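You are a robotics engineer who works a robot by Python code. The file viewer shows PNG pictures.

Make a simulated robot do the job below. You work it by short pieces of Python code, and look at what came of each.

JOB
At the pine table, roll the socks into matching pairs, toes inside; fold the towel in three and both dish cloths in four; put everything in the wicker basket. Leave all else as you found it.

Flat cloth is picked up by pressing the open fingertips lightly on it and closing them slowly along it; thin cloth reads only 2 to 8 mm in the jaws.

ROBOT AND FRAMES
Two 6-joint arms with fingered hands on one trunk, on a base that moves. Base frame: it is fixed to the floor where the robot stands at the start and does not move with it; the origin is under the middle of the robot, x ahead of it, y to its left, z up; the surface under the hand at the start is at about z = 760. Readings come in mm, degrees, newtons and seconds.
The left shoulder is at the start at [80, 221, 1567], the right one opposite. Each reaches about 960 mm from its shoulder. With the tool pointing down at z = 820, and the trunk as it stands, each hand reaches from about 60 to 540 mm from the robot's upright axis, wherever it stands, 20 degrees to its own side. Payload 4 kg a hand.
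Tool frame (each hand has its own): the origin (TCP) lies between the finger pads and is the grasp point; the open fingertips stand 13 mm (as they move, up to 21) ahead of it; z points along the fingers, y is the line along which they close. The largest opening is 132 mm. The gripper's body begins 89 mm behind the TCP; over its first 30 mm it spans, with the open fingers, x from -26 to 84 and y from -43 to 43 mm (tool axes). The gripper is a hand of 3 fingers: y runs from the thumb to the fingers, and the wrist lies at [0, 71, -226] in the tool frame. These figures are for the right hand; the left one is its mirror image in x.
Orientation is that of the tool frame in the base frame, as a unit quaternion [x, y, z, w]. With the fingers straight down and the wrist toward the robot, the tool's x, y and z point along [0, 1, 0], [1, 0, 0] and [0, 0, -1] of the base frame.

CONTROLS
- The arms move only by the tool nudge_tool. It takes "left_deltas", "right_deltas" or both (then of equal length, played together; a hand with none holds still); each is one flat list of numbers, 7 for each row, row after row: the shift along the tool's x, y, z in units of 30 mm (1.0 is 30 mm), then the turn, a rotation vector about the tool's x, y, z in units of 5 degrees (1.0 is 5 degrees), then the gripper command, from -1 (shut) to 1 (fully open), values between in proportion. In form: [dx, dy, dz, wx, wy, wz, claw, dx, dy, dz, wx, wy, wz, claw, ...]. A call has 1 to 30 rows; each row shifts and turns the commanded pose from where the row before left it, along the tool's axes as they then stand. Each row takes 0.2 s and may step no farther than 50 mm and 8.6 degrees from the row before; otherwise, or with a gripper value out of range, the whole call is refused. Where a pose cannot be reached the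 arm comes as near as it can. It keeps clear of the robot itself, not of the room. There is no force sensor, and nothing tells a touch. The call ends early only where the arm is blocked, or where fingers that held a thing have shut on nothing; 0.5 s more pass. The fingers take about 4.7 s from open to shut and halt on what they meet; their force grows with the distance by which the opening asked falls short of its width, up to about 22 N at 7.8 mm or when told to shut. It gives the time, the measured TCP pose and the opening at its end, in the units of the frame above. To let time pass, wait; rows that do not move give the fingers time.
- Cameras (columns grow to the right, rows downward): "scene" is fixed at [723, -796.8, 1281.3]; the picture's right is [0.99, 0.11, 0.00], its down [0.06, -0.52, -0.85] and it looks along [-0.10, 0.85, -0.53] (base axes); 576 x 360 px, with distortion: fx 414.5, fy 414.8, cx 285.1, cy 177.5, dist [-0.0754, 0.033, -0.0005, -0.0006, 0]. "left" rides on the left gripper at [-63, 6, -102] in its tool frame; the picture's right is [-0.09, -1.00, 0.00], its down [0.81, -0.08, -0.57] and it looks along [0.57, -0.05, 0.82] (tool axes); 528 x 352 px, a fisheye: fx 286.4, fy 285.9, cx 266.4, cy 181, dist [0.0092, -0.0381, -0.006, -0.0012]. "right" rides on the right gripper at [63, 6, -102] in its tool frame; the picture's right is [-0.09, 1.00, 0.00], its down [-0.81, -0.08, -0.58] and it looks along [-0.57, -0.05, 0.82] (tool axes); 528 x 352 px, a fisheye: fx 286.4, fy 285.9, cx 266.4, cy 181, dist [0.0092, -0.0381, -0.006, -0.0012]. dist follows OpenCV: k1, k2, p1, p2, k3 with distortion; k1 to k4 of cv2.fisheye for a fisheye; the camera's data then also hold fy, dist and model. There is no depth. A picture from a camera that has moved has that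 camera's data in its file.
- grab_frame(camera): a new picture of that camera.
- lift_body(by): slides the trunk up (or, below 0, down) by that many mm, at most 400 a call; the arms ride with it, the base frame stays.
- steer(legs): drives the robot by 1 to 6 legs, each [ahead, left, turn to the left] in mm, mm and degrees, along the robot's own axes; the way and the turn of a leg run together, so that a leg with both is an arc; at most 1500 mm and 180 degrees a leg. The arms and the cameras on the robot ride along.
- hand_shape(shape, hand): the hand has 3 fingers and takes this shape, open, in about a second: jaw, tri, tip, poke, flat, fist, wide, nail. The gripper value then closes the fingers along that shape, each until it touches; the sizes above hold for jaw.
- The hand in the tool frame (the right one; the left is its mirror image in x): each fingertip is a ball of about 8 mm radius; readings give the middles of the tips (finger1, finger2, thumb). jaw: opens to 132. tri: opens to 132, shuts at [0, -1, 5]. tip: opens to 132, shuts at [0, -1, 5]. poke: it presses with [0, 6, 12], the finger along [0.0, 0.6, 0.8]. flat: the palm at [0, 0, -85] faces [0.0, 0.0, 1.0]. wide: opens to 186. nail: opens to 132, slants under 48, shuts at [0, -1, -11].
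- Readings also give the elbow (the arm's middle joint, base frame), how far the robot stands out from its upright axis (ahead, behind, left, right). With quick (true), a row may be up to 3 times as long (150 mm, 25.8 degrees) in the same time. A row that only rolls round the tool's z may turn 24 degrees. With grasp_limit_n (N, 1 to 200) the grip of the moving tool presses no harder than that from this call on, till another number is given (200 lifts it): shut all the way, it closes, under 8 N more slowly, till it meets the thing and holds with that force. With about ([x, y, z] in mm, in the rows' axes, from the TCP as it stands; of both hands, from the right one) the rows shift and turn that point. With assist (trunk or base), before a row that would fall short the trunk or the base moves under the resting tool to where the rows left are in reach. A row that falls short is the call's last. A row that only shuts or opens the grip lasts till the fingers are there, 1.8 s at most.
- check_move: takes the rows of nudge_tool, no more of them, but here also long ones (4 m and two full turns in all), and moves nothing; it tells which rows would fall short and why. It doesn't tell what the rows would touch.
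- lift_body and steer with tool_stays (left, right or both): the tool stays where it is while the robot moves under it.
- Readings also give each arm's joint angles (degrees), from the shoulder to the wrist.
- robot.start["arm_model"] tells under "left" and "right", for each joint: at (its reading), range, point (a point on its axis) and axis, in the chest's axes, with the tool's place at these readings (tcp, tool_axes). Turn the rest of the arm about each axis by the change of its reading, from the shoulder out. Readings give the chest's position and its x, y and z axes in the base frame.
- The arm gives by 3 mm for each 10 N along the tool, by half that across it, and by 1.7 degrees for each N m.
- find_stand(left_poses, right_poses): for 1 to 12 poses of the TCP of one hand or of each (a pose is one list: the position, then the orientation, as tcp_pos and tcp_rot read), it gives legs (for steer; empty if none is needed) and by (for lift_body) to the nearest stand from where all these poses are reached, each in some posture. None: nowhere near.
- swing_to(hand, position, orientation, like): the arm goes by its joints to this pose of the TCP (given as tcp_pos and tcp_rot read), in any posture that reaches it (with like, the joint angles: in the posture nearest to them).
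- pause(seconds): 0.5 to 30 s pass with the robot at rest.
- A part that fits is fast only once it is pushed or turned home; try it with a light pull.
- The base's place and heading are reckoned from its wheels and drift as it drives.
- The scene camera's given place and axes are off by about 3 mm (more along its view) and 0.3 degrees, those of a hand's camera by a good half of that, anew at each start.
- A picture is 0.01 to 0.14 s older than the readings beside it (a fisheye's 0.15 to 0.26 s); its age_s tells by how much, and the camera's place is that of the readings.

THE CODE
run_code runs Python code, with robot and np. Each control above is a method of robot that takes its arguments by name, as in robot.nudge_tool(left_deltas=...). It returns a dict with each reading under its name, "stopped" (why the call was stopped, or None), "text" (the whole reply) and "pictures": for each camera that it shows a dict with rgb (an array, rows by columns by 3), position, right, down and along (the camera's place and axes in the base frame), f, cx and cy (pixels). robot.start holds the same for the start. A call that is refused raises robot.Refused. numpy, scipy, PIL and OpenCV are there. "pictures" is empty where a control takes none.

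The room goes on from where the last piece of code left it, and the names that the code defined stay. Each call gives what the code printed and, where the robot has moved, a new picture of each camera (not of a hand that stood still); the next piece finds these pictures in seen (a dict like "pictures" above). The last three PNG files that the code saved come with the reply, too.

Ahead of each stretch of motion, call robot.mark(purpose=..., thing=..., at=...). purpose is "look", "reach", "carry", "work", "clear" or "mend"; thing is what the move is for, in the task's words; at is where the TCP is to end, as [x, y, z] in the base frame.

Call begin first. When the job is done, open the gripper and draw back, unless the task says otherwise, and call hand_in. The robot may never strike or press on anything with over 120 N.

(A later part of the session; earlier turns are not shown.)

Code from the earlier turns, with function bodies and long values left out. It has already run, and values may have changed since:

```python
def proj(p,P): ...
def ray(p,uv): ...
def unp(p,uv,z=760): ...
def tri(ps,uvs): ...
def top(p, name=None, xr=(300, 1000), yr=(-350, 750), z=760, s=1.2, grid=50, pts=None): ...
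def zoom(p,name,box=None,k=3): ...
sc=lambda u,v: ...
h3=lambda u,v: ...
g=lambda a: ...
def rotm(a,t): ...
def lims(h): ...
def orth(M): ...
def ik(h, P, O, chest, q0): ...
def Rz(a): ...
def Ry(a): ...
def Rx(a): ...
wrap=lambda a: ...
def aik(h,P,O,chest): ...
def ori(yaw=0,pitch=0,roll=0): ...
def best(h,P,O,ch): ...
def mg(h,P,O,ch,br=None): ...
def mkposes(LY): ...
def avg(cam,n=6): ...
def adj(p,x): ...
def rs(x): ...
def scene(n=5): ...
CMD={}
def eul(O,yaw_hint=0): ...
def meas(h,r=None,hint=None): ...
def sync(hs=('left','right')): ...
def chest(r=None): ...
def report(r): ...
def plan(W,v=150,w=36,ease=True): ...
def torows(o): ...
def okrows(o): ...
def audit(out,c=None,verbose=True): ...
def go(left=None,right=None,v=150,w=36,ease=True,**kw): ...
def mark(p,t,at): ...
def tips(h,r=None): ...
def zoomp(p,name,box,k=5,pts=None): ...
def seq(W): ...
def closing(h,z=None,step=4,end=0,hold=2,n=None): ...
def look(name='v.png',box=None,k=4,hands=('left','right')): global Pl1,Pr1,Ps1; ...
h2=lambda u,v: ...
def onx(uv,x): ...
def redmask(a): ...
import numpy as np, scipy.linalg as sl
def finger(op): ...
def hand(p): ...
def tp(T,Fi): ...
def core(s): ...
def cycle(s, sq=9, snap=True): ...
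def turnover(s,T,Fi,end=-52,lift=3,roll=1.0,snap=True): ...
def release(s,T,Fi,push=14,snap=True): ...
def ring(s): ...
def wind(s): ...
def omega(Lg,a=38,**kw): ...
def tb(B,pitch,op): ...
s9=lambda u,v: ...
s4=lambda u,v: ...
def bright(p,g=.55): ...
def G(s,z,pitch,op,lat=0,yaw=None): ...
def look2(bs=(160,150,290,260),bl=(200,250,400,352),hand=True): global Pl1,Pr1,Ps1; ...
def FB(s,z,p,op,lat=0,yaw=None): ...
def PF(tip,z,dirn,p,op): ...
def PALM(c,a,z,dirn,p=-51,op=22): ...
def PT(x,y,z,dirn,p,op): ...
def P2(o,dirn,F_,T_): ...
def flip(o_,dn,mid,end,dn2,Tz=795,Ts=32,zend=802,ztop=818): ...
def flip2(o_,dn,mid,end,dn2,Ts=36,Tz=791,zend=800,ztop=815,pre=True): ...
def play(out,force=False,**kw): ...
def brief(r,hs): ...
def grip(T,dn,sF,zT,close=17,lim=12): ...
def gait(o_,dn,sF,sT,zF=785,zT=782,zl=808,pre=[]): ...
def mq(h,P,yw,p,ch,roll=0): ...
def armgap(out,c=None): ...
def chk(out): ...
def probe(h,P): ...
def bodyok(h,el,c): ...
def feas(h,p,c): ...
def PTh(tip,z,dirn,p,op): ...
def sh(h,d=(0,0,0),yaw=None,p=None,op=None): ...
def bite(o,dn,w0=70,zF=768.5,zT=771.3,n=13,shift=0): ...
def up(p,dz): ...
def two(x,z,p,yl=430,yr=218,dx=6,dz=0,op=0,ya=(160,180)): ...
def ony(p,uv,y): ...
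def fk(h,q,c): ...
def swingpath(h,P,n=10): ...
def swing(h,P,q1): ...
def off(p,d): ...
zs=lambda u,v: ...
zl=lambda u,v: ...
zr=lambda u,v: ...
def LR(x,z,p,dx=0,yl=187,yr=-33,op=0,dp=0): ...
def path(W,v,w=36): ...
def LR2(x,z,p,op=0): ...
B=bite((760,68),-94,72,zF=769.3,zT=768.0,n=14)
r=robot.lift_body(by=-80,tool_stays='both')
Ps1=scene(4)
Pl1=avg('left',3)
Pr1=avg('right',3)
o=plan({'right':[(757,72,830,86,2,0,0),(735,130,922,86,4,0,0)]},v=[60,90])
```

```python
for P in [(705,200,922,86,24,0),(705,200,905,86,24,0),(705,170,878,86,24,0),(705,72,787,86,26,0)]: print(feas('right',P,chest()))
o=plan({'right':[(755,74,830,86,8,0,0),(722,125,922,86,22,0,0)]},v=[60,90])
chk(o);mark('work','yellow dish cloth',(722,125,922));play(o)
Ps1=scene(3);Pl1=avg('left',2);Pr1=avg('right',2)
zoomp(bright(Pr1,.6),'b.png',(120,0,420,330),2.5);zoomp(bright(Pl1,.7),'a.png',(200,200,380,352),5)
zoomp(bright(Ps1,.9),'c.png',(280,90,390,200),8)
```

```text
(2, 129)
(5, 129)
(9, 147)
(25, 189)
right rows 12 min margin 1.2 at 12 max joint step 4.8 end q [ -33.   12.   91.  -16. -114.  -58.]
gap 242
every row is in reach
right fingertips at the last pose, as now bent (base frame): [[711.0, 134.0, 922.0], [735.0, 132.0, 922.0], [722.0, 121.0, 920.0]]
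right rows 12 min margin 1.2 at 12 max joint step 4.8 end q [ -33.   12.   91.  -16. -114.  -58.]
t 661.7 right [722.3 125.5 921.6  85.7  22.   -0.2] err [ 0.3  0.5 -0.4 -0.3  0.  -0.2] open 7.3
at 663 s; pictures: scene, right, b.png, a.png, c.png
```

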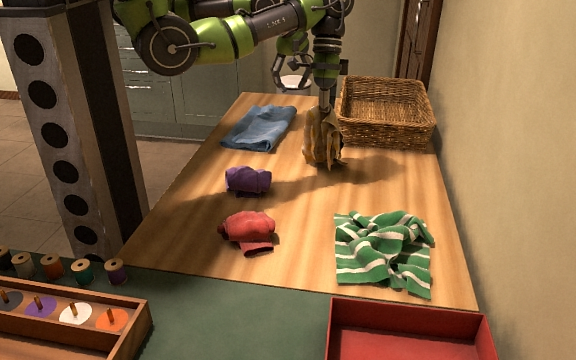

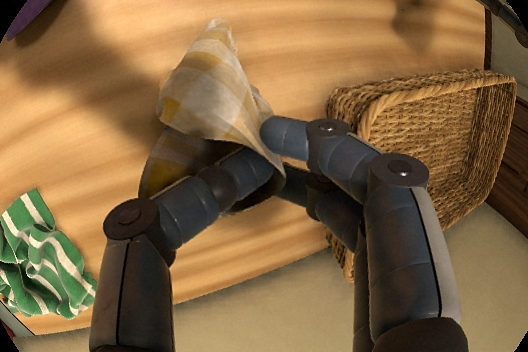

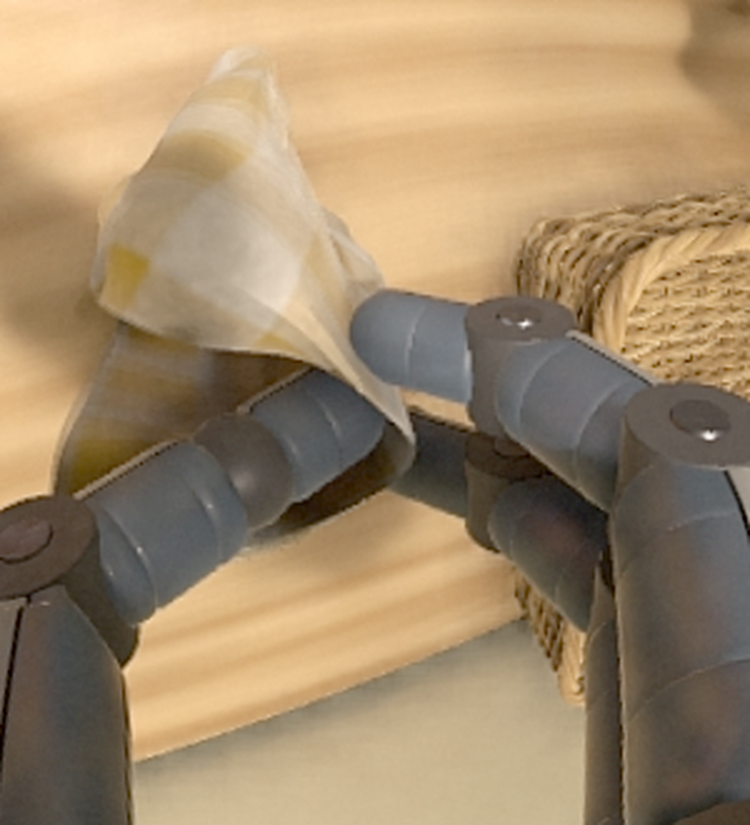

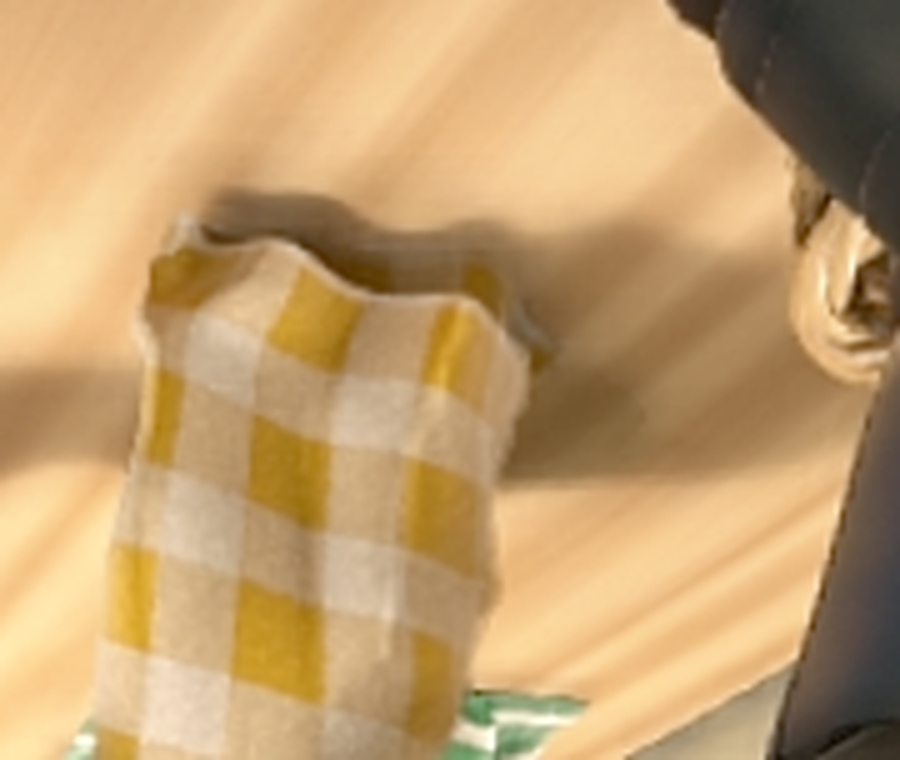

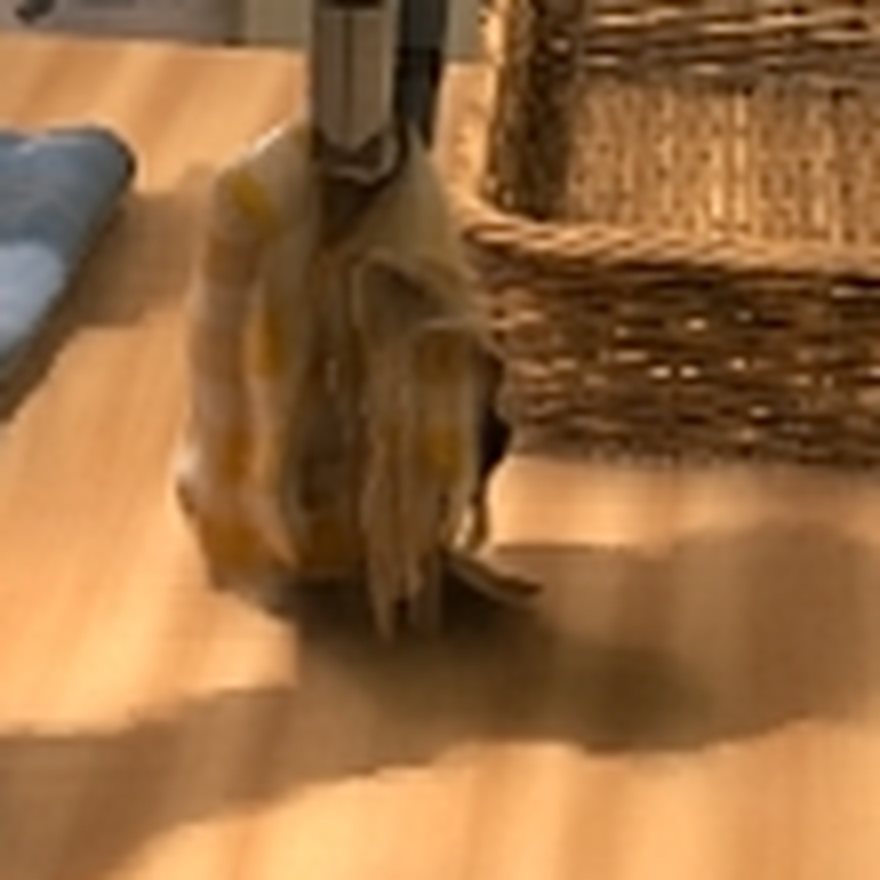

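```python
import inspect
print(CMD)
S=scene(6)
zoomp(S,'a.png',(150,0,500,260),3)
```

```text
{'left': array([ 620.,  335.,  900., -160.,    0.,    0.,   36.]), 'right': array([722., 125., 922.,  86.,  22.,   0.,   0.])}
at 664 s; pictures: a.png
```

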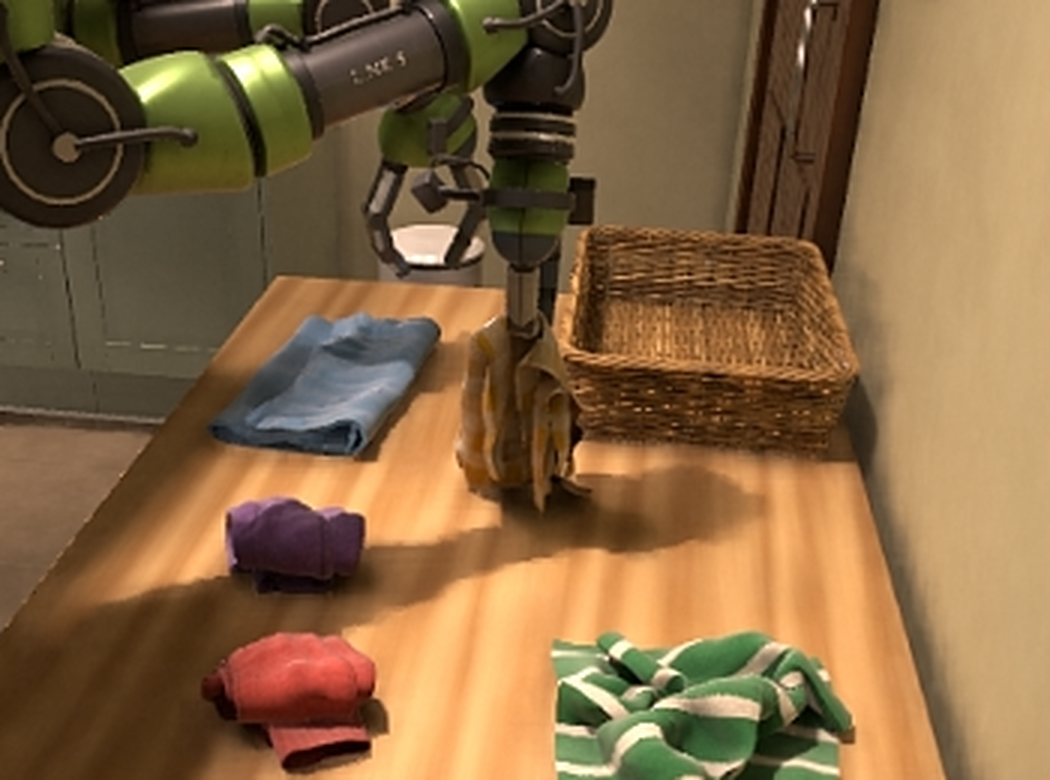

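```python
Lp=avg('left',6); Rp=avg('right',6)
from PIL import Image
Image.fromarray(bright(Lp)['rgb'].astype(np.uint8)).resize((1056,704)).save('l.png') if isinstance(bright(Lp),dict) else None
Image.fromarray(bright(Rp)['rgb'].astype(np.uint8)).resize((1056,704)).save('r.png')
zoomp(bright(S),'a.png',(280,80,370,190),9)
```

```text
at 664 s; pictures: l.png, r.png, a.png
```

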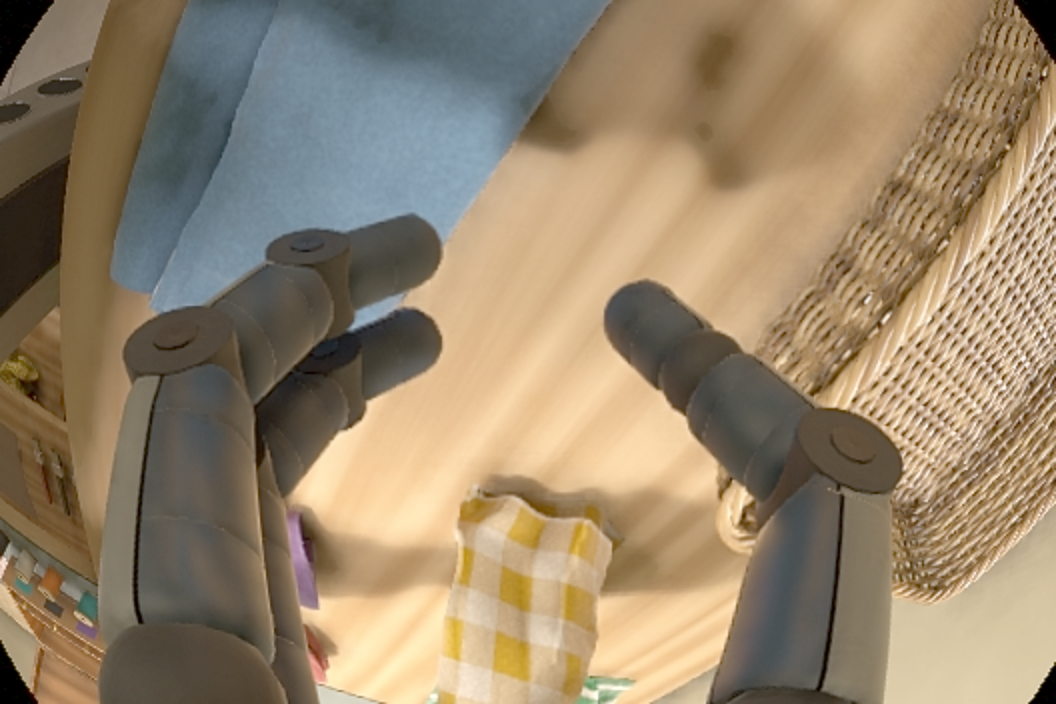

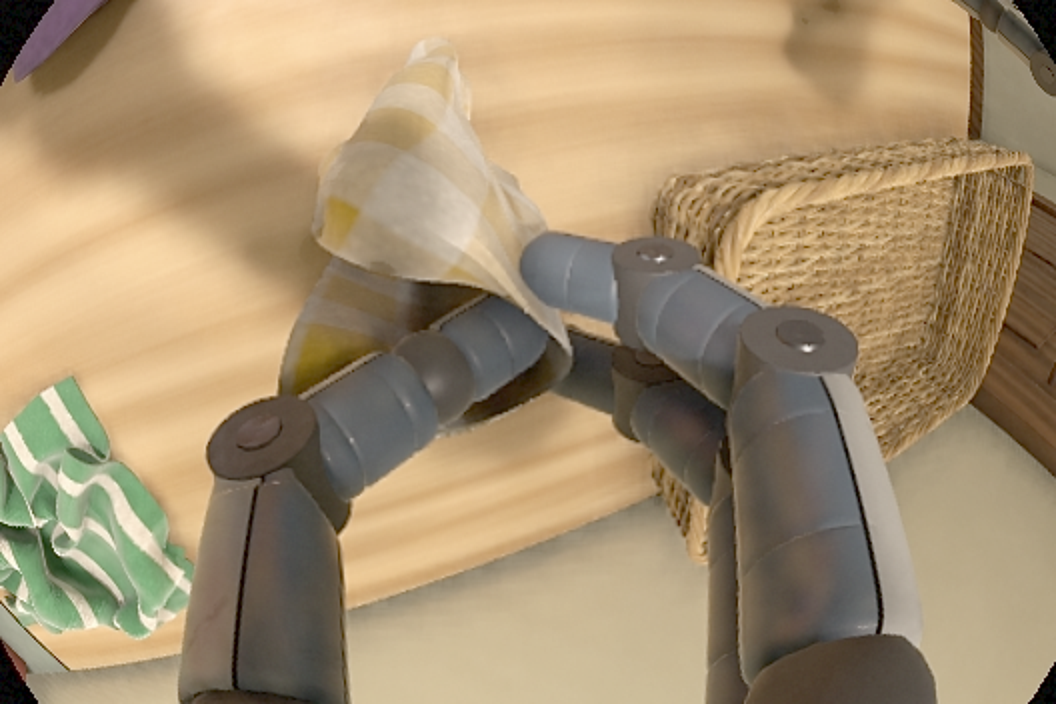

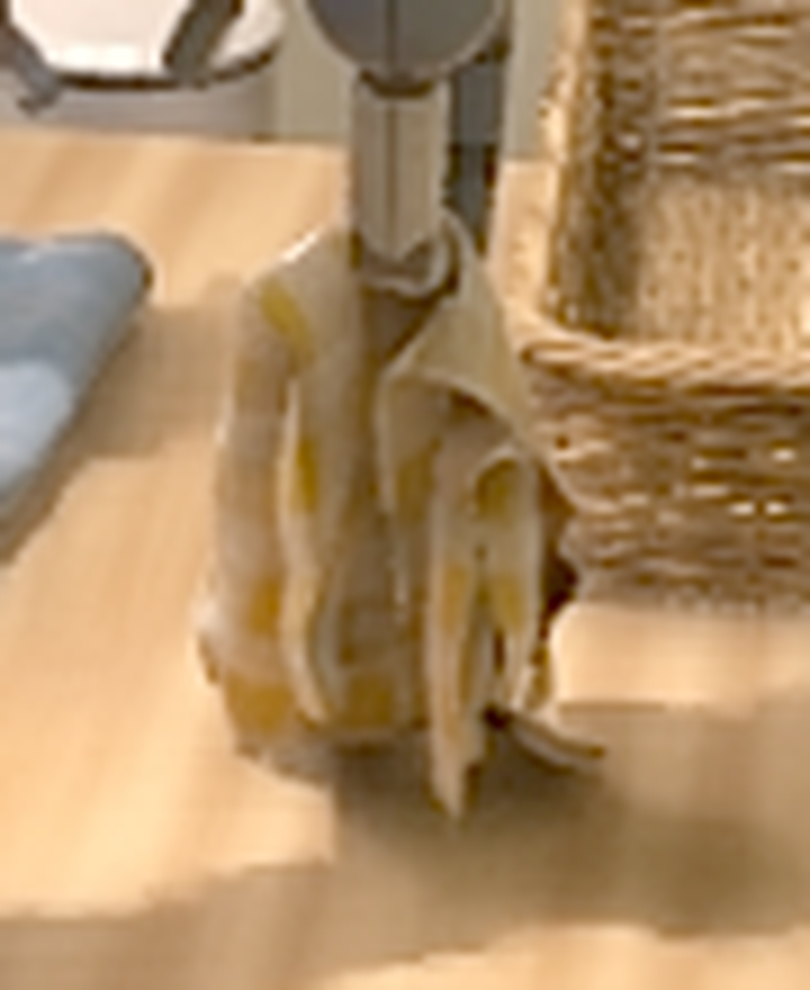

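```python
o=plan({'right':[(755,135,923,130,10,0,0),(785,140,920,178,-5,0,0)]},80,36)
print(chk(o))
```

```text
right rows 15 min margin 1.2 at 0 max joint step 6.6 end q [ -39.   12.   88.  -31.  -66. -135.]
gap 217
every row is in reach
right fingertips at the last pose, as now bent (base frame): [[779.0, 128.0, 916.0], [779.0, 152.0, 916.0], [790.0, 140.0, 920.0]]
None
at 664 s; pictures: scene
```

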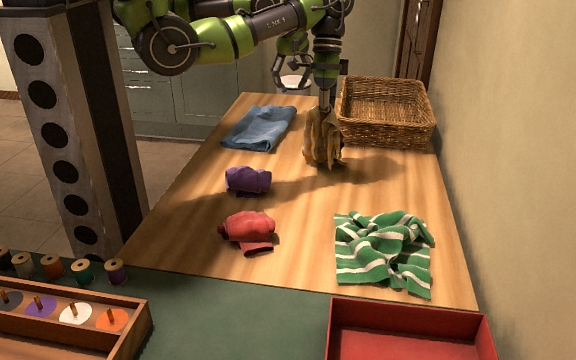

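```python
mark('work','yellow dish cloth',(785,140,920))
play(o)
S=scene(6); zoomp(bright(S),'a.png',(290,80,400,190),8)
def sv(cam,name,n=5,k=2):
    p=avg(cam,n); a=bright(p)['rgb'].astype(np.uint8); Image.fromarray(a).resize((a.shape[1]*k,a.shape[0]*k),Image.LANCZOS).save(name); return p
Lp=sv('left','l.png'); Rp=sv('right','r.png')
```

```text
right rows 15 min margin 1.2 at 0 max joint step 6.6 end q [ -39.   12.   88.  -31.  -66. -135.]
t 668.2 right [785.9 140.5 920.  177.9  -5.2  -0.3] err [ 0.9  0.5  0.  -0.1 -0.2 -0.3] open 6.8
at 669 s; pictures: scene, right, a.png, l.png, r.png
```

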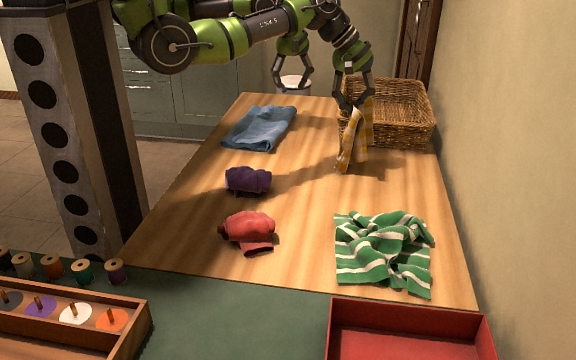

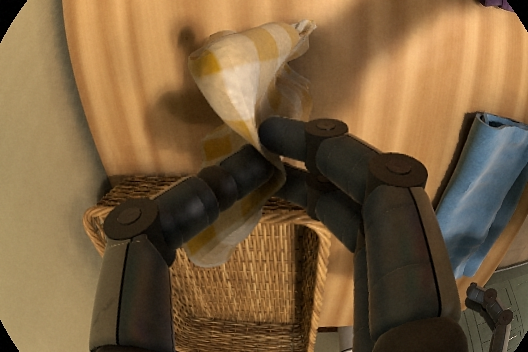

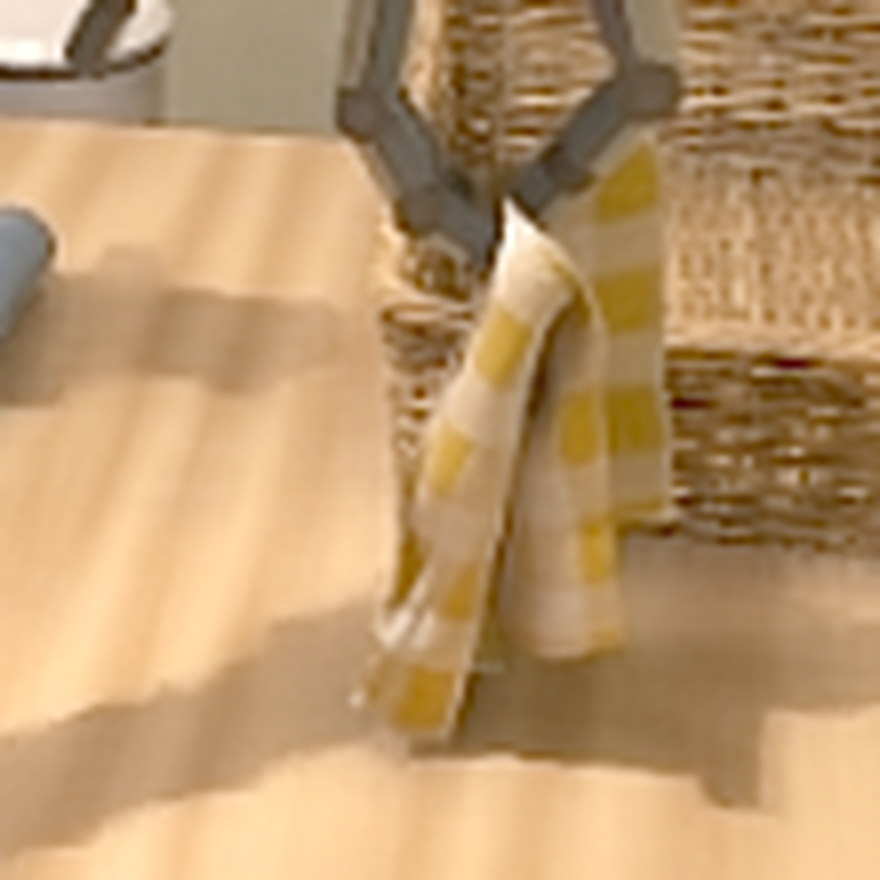

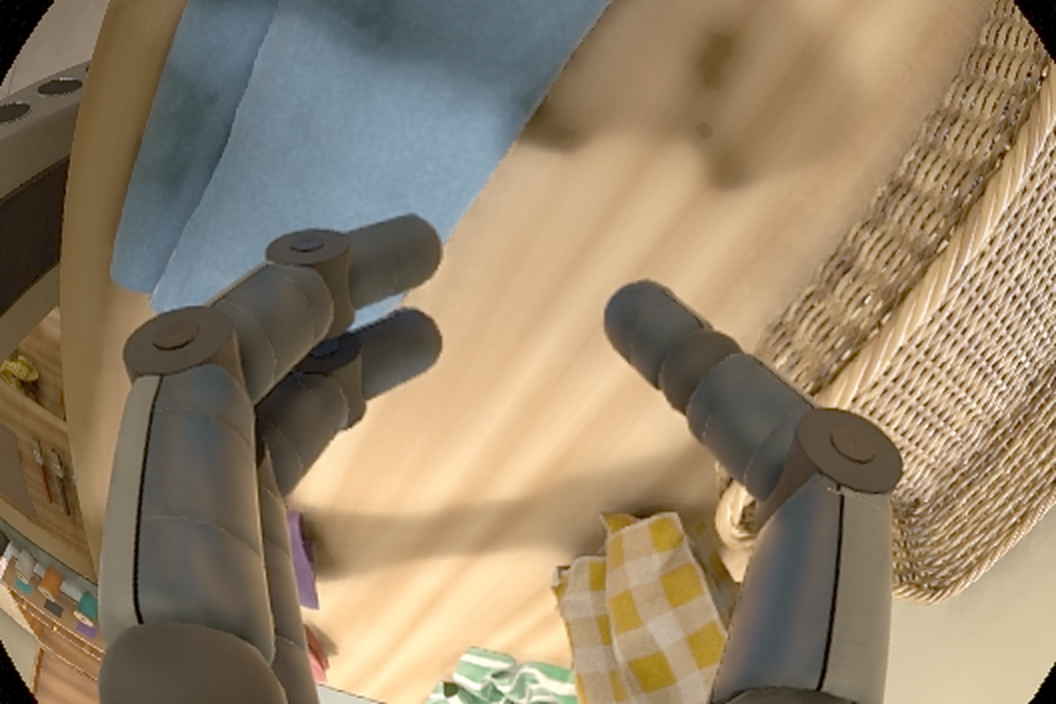

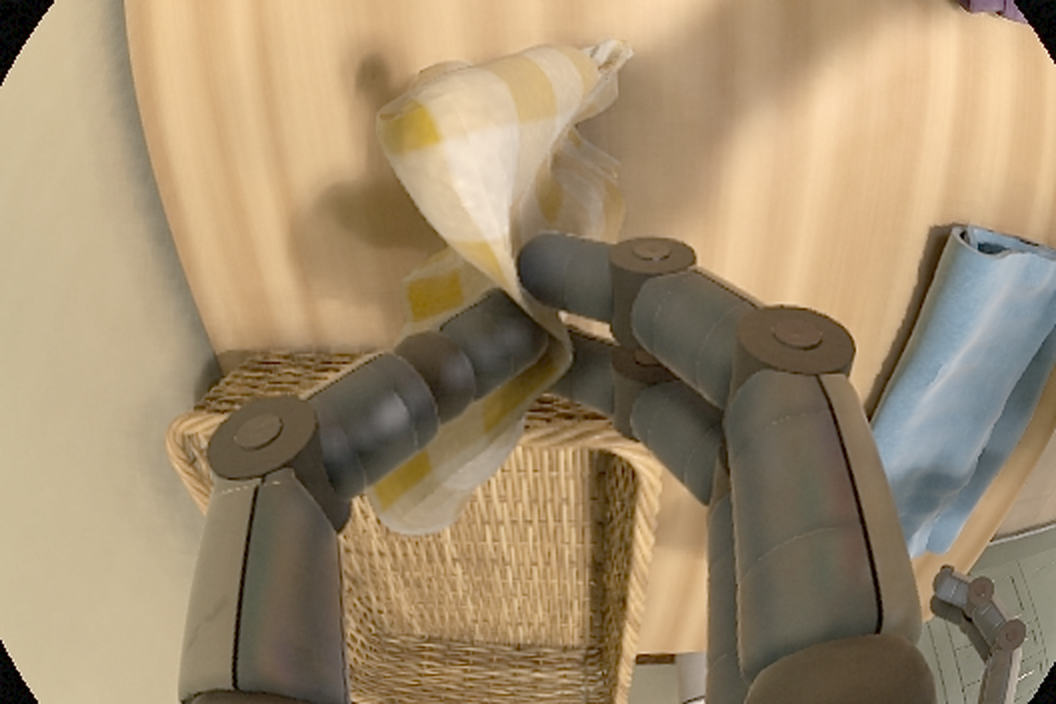

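```python
print(tri([S,Rp],[(290+360/8,80+700/8),(313,22)]))
print(tri([S,Rp],[(290+440/8,80+740/8),(300,21)]))
print('crease end',tri([S,Rp],[(290+580/8,80+295/8),(192,58)]))
print('far wing bottom',tri([S,Lp],[(290+668/8,80+520/8),(340,257)]))
for z in (760,770,780): print(z,unp(S,(290+420/8,80+740/8),z),unp(Lp,(279,284),z),unp(Lp,(302,257),z),unp(Lp,(340,257),z))
```

```text
(array([753.1,  95.8, 770.8]), [array([0.3, 0.1]), array([0.9, 0. ])])
(array([771.1,  94.4, 759.5]), [array([-2.7, -0.3]), array([-7.7,  0.1])])
crease end (array([808. ,  93.6, 910. ]), [array([ 0.8, -0.3]), array([ 4.6, -1.4])])
far wing bottom (array([827.4, 177.1, 779.5]), [array([-9.4,  5.8]), array([17.9, 10.8])])
760 [[771.5  92.1 760. ]] [[760.8  80.3 760. ]] [[759.7 148.9 760. ]] [[807.8 168.8 760. ]]
770 [[770.6  75.1 770. ]] [[754.   93.2 770. ]] [[752.9 158.9 770. ]] [[798.9 178.  770. ]]
780 [[769.7  58.1 780. ]] [[747.1 106.1 780. ]] [[746. 169. 780.]] [[790.1 187.3 780. ]]
at 669 s; pictures: none, as the robot has not moved
```

```python
o=plan({'right':[(812,140,920,178,-5,0,0),(808,140,907,178,-7,0,0),(768,140,890,178,-12,0,0),(705,140,828,178,-22,0,0),(668,140,795,178,-26,0,0)]},[70,50,70,70,70],36)
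chk(o)
mark('work','yellow dish cloth',(668,140,795))
play(o)
S=scene(6); zoomp(bright(S),'a.png',(260,90,400,200),7)
Lp=sv('left','l.png'); Rp=sv('right','r.png')
```

```text
right rows 18 min margin 35.8 at 2 max joint step 4.3 end q [-60.  -3.  77. -71. -59. -85.]
gap 175
every row is in reach
right fingertips at the last pose, as now bent (base frame): [[664.0, 129.0, 789.0], [665.0, 153.0, 789.0], [673.0, 141.0, 796.0]]
right rows 18 min margin 35.8 at 2 max joint step 4.3 end q [-60.  -3.  77. -71. -59. -85.]
t 672.9 right [668.5 140.9 794.8 177.8 -26.1  -0.2] err [ 0.5  0.9 -0.2 -0.2 -0.1 -0.2] open 6.8
at 673 s; pictures: scene, right, a.png, l.png, r.png
```

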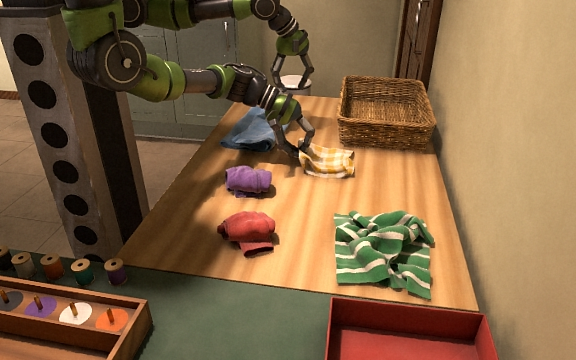

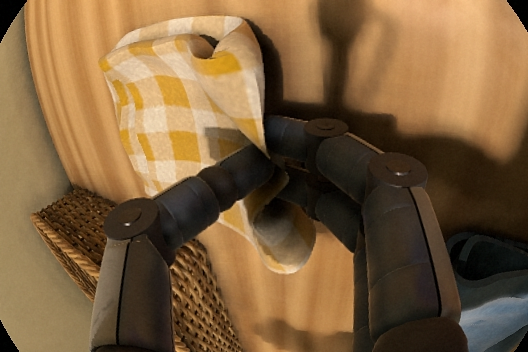

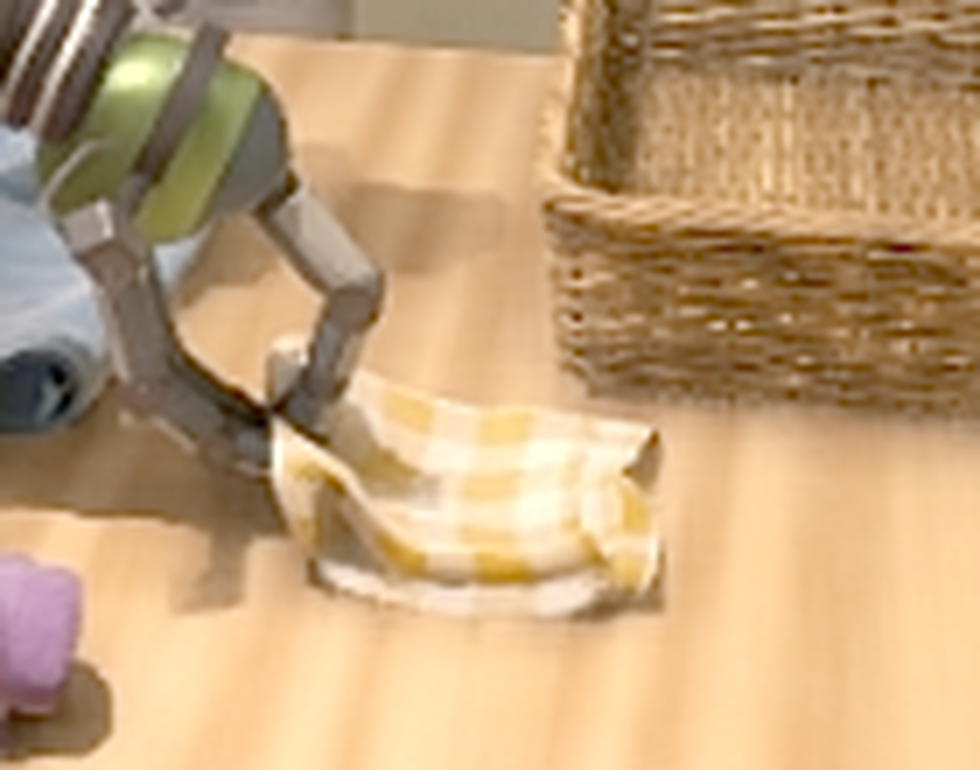

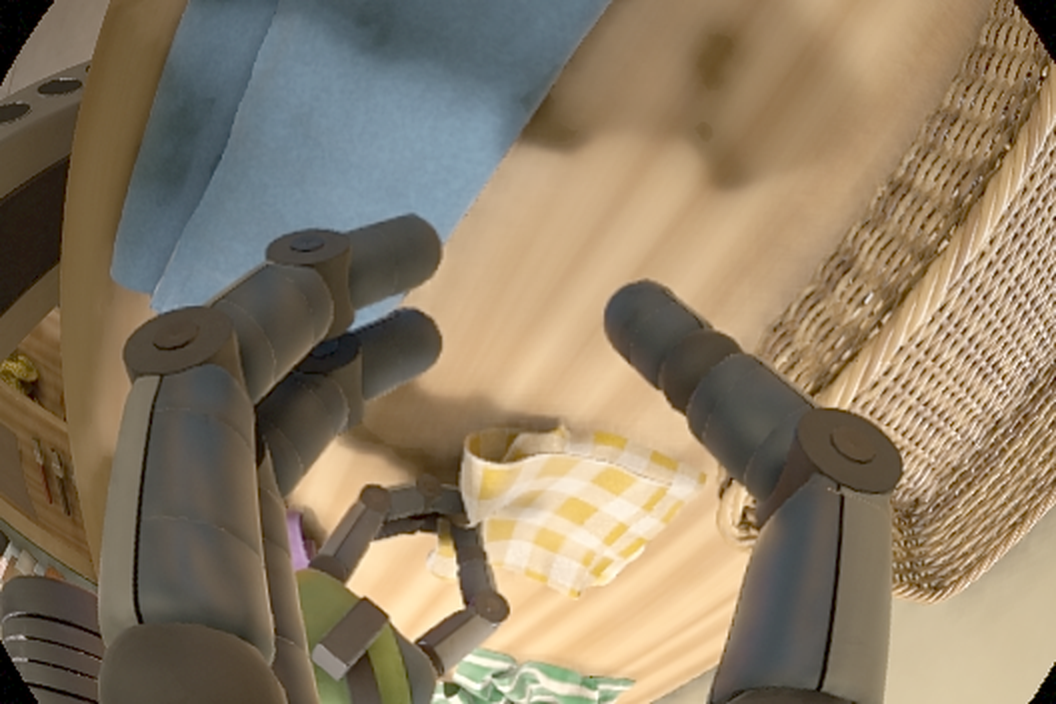

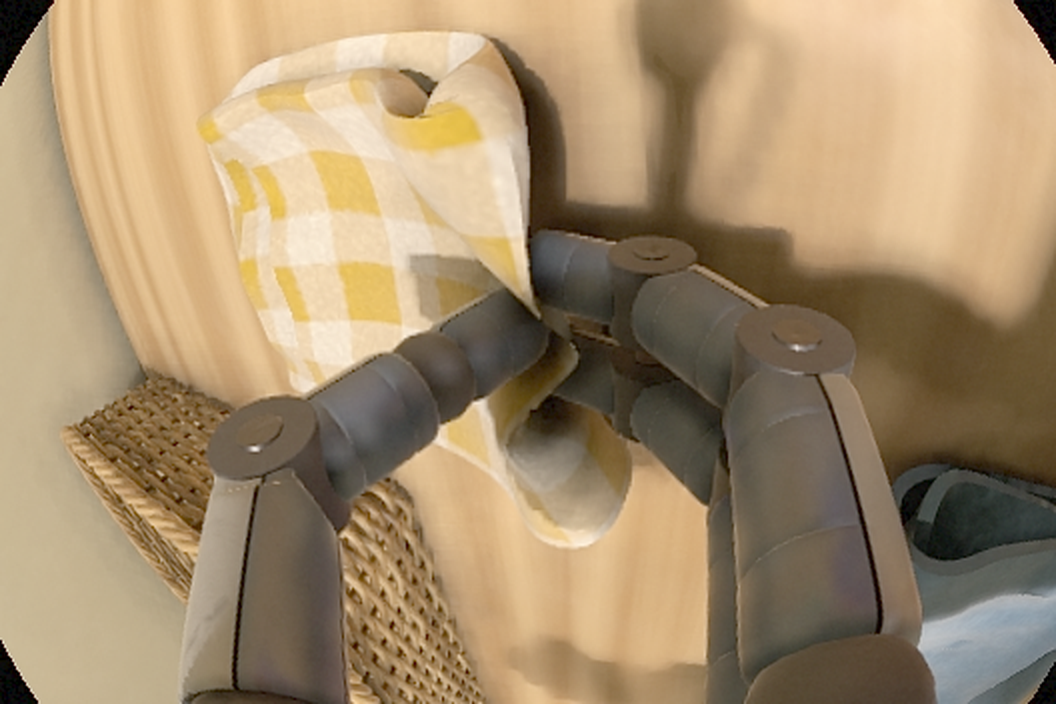

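```python
W=[(648,140,783,178,-26,0,0),PF((632,141),777,-2,-24,20),PF((615,141),795,-2,-20,30),(640,135,870,178,-8,0,36)]
o=plan({'right':W},[60,40,70,120],36)
chk(o)
mark('clear','yellow dish cloth',(640,135,870))
play(o)
S=scene(6); zoomp(bright(S),'a.png',(260,110,400,200),7)
Lp=sv('left','l.png'); Rp=sv('right','r.png')
```

```text
right rows 12 min margin 44.2 at 3 max joint step 9.2 end q [ -54.   -5.   99.  -42.  -69. -116.]
gap 177
every row is in reach
right fingertips at the last pose, as now bent (base frame): [[634.0, 124.0, 866.0], [635.0, 148.0, 866.0], [645.0, 136.0, 870.0]]
right rows 12 min margin 44.2 at 3 max joint step 9.2 end q [ -54.   -5.   99.  -42.  -69. -116.]
t 675.8 right [640.9 136.4 870.3 177.7  -8.   -0.4] err [ 0.9  1.4  0.3 -0.3 -0.  -0.4] open 34.8
at 676 s; pictures: scene, right, a.png, l.png, r.png
```

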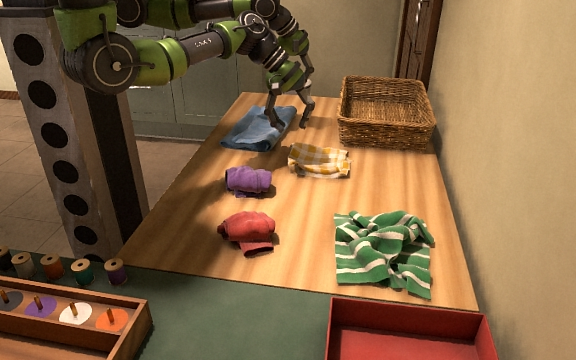

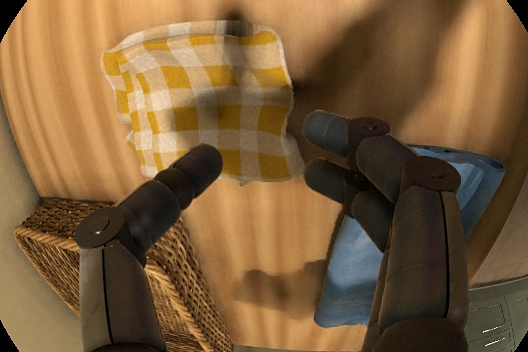

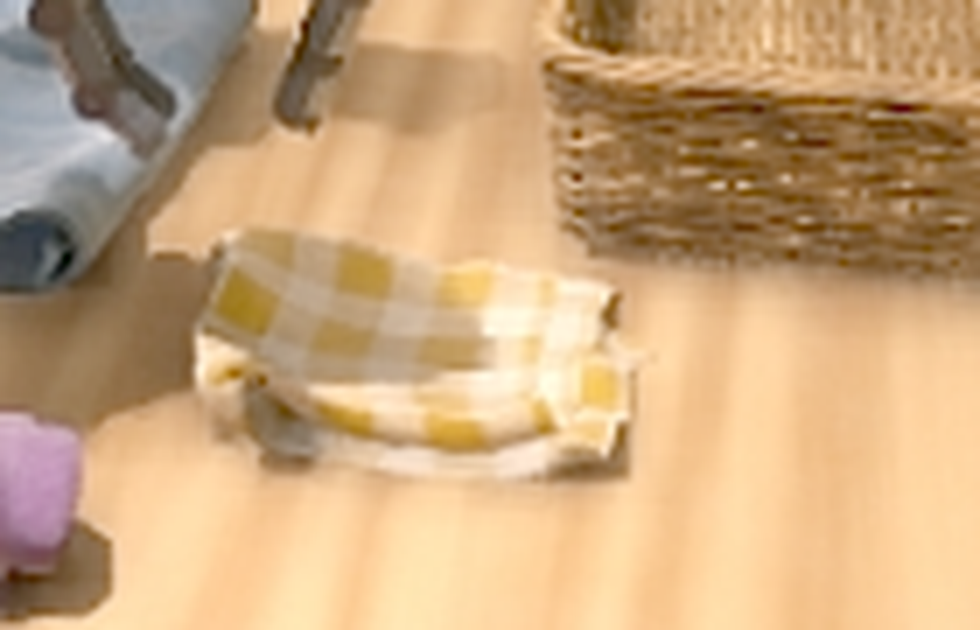

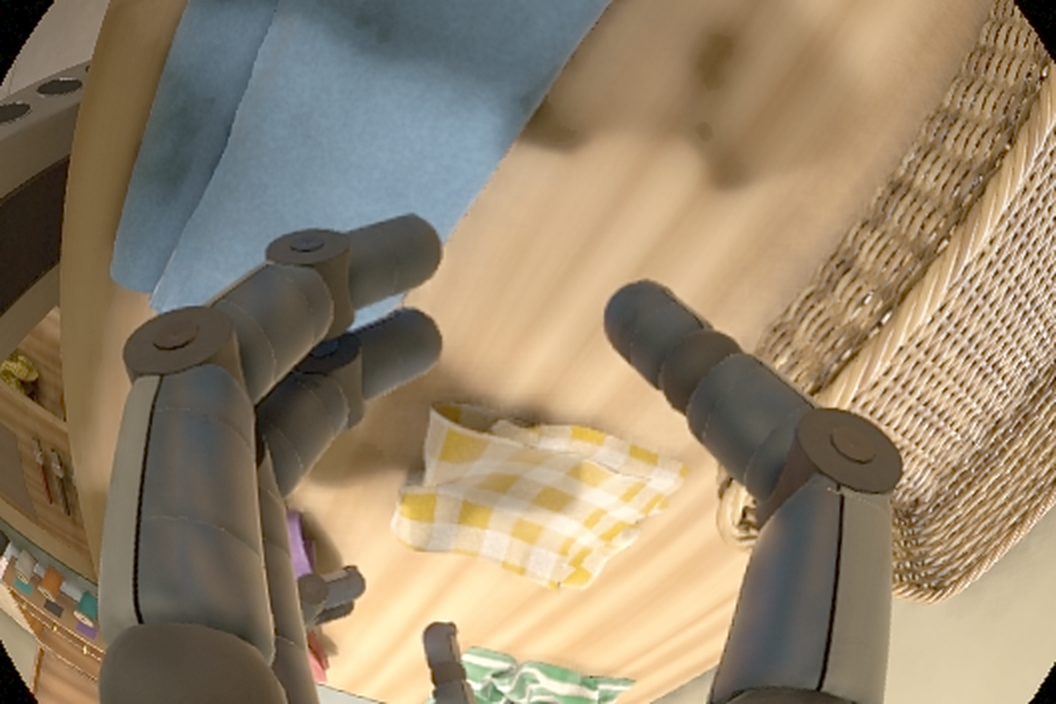

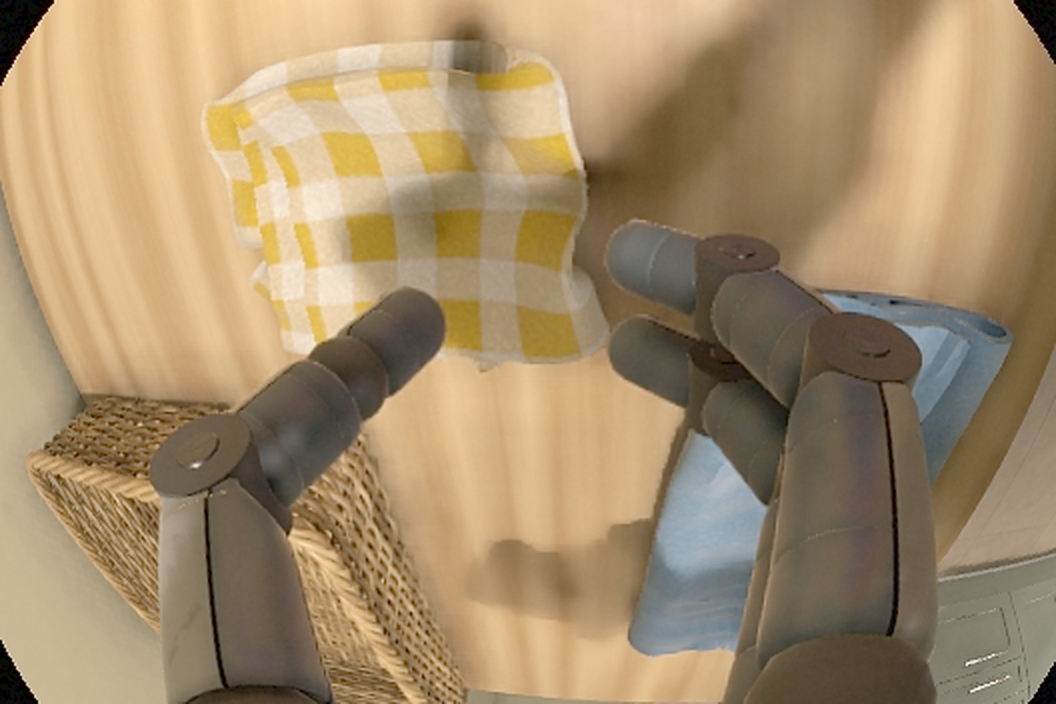

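```python
top(bright(Rp),'a.png',(580,860),(20,260),z=770,s=3.5,grid=20)
top(bright(Lp),'b.png',(580,860),(20,260),z=770,s=3.5,grid=20)
zoomp(bright(Lp),'c.png',(180,180,360,310),6)
print('crease end -y',tri([Rp,Lp],[(274,30),(198,265)]))
print('crease end +y',tri([Rp,Lp],[(303,170),(216,204)]), tri([S,Lp],[(260+225/7,110+235/7),(216,204)]))
```

```text
crease end -y (array([640. ,  91. , 776.1]), [array([ 3.7, -0.6]), array([1.7, 0.7])])
crease end +y (array([629. , 201.3, 777.3]), [array([ 4. , -0.5]), array([2.9, 1.2])]) (array([631. , 201.3, 776.7]), [array([-1.9,  0.1]), array([4.8, 1.5])])
at 676 s; pictures: a.png, b.png, c.png
```

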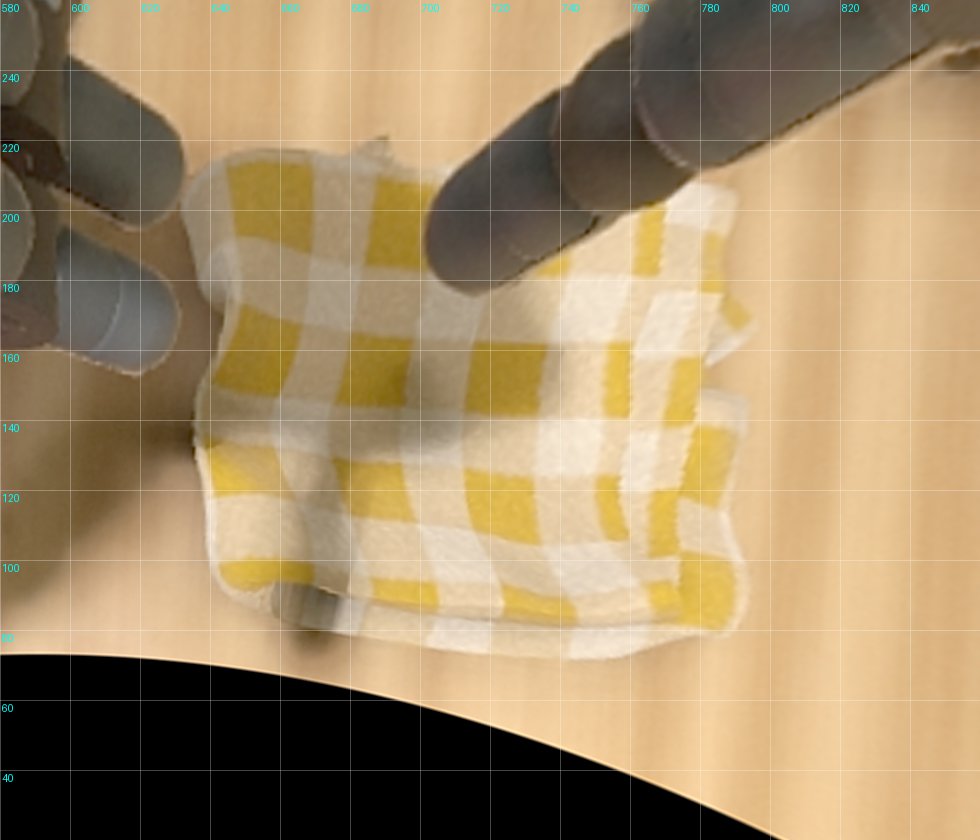

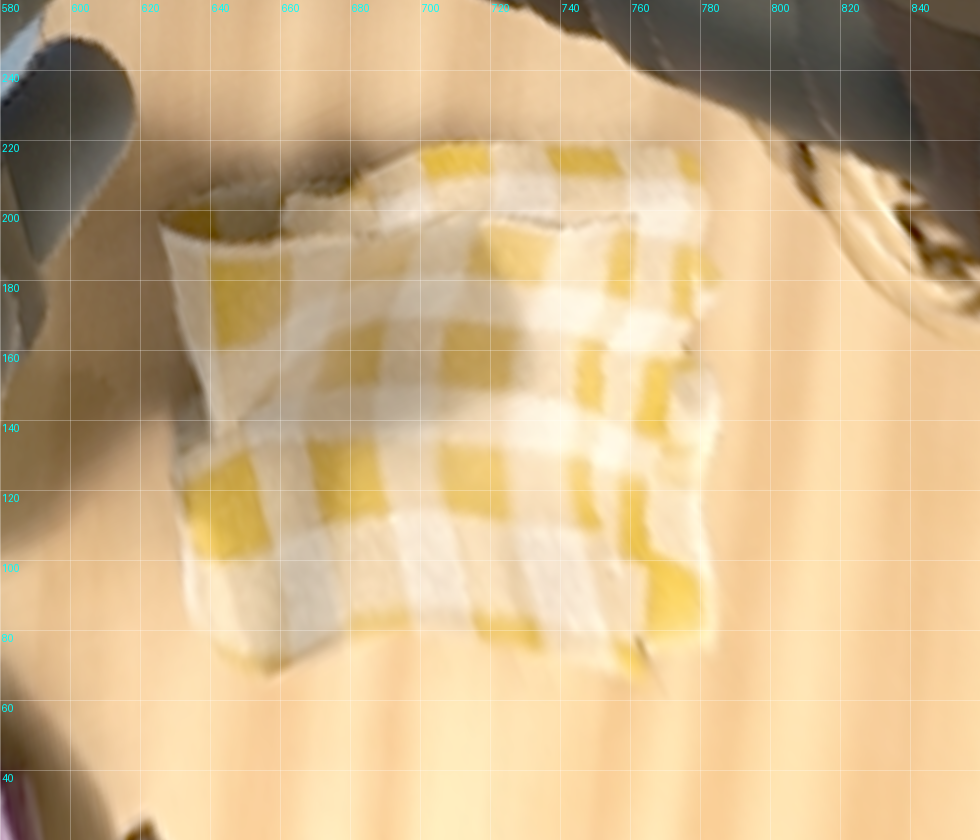

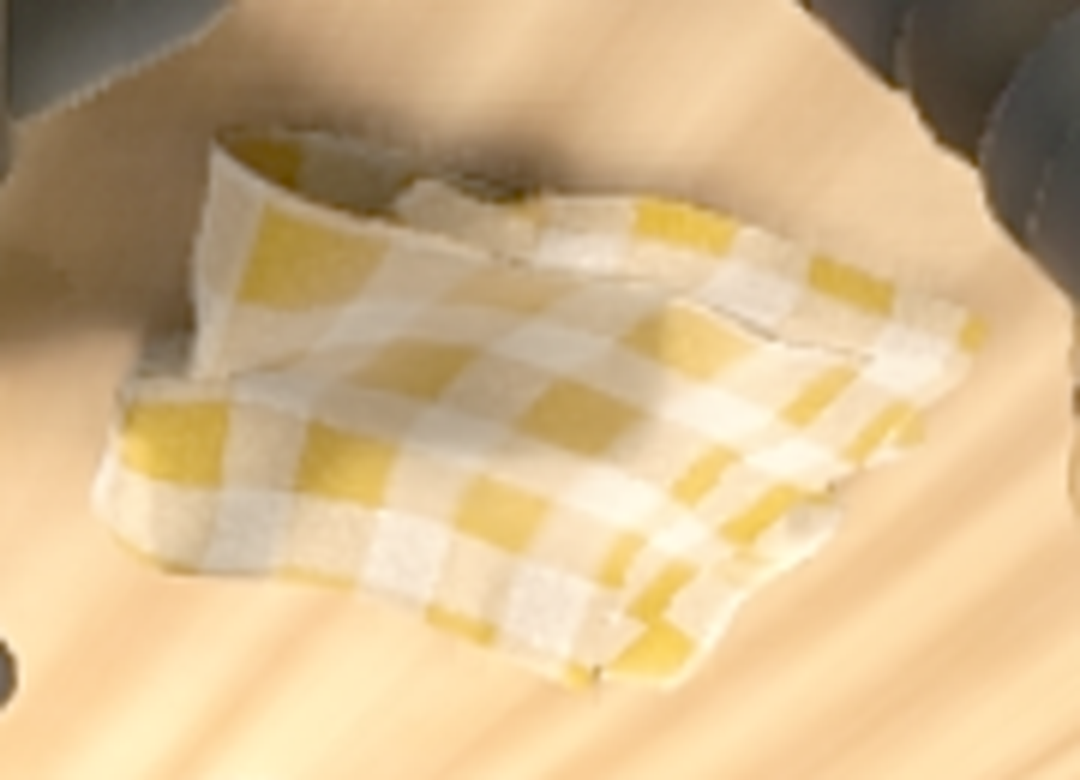

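```python
S=scene(10)
zoomp(S,'a.png',(320,195,450,310),8)
top(S,'b.png',(700,1000),(-340,-20),z=762,s=3,grid=20)
c=chest();print(c)
for yaw in (140,150,155,160): print('R',yaw,feas('right',(775,-265,773,yaw,0,0,40),c),feas('right',(775,-265,1022,yaw,0,0,40),c))
for yaw in (-150,-165,-180,-195): print('L',yaw,feas('left',(775,-92,773,yaw,0,0,40),c),feas('left',(775,-50,1022,yaw,0,0,40),c))
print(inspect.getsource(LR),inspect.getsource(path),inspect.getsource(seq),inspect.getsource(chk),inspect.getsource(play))
```

```text
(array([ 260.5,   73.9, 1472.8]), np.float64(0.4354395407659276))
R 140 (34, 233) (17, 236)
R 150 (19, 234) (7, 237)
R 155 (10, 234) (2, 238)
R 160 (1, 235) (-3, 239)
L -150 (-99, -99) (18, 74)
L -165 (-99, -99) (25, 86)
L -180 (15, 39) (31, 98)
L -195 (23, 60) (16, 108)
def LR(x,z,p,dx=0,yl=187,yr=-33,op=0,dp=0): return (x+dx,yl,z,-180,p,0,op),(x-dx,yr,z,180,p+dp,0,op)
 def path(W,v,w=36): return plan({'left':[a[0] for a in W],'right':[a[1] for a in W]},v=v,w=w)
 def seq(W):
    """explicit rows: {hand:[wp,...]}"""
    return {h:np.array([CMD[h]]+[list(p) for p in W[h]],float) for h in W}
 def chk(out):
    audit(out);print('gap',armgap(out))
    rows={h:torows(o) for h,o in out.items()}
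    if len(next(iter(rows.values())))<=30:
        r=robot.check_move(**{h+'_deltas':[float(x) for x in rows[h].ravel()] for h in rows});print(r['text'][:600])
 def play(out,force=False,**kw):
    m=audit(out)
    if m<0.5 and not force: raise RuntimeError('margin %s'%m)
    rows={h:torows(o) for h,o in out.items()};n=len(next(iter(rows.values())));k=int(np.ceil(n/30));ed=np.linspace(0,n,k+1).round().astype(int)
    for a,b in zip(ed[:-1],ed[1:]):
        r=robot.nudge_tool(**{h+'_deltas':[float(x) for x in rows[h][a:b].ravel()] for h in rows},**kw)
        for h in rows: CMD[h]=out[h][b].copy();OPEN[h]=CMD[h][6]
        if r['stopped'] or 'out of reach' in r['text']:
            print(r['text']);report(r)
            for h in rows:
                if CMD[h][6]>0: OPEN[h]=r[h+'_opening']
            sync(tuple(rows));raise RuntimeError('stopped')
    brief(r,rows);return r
at 676 s; pictures: a.png, b.png
```

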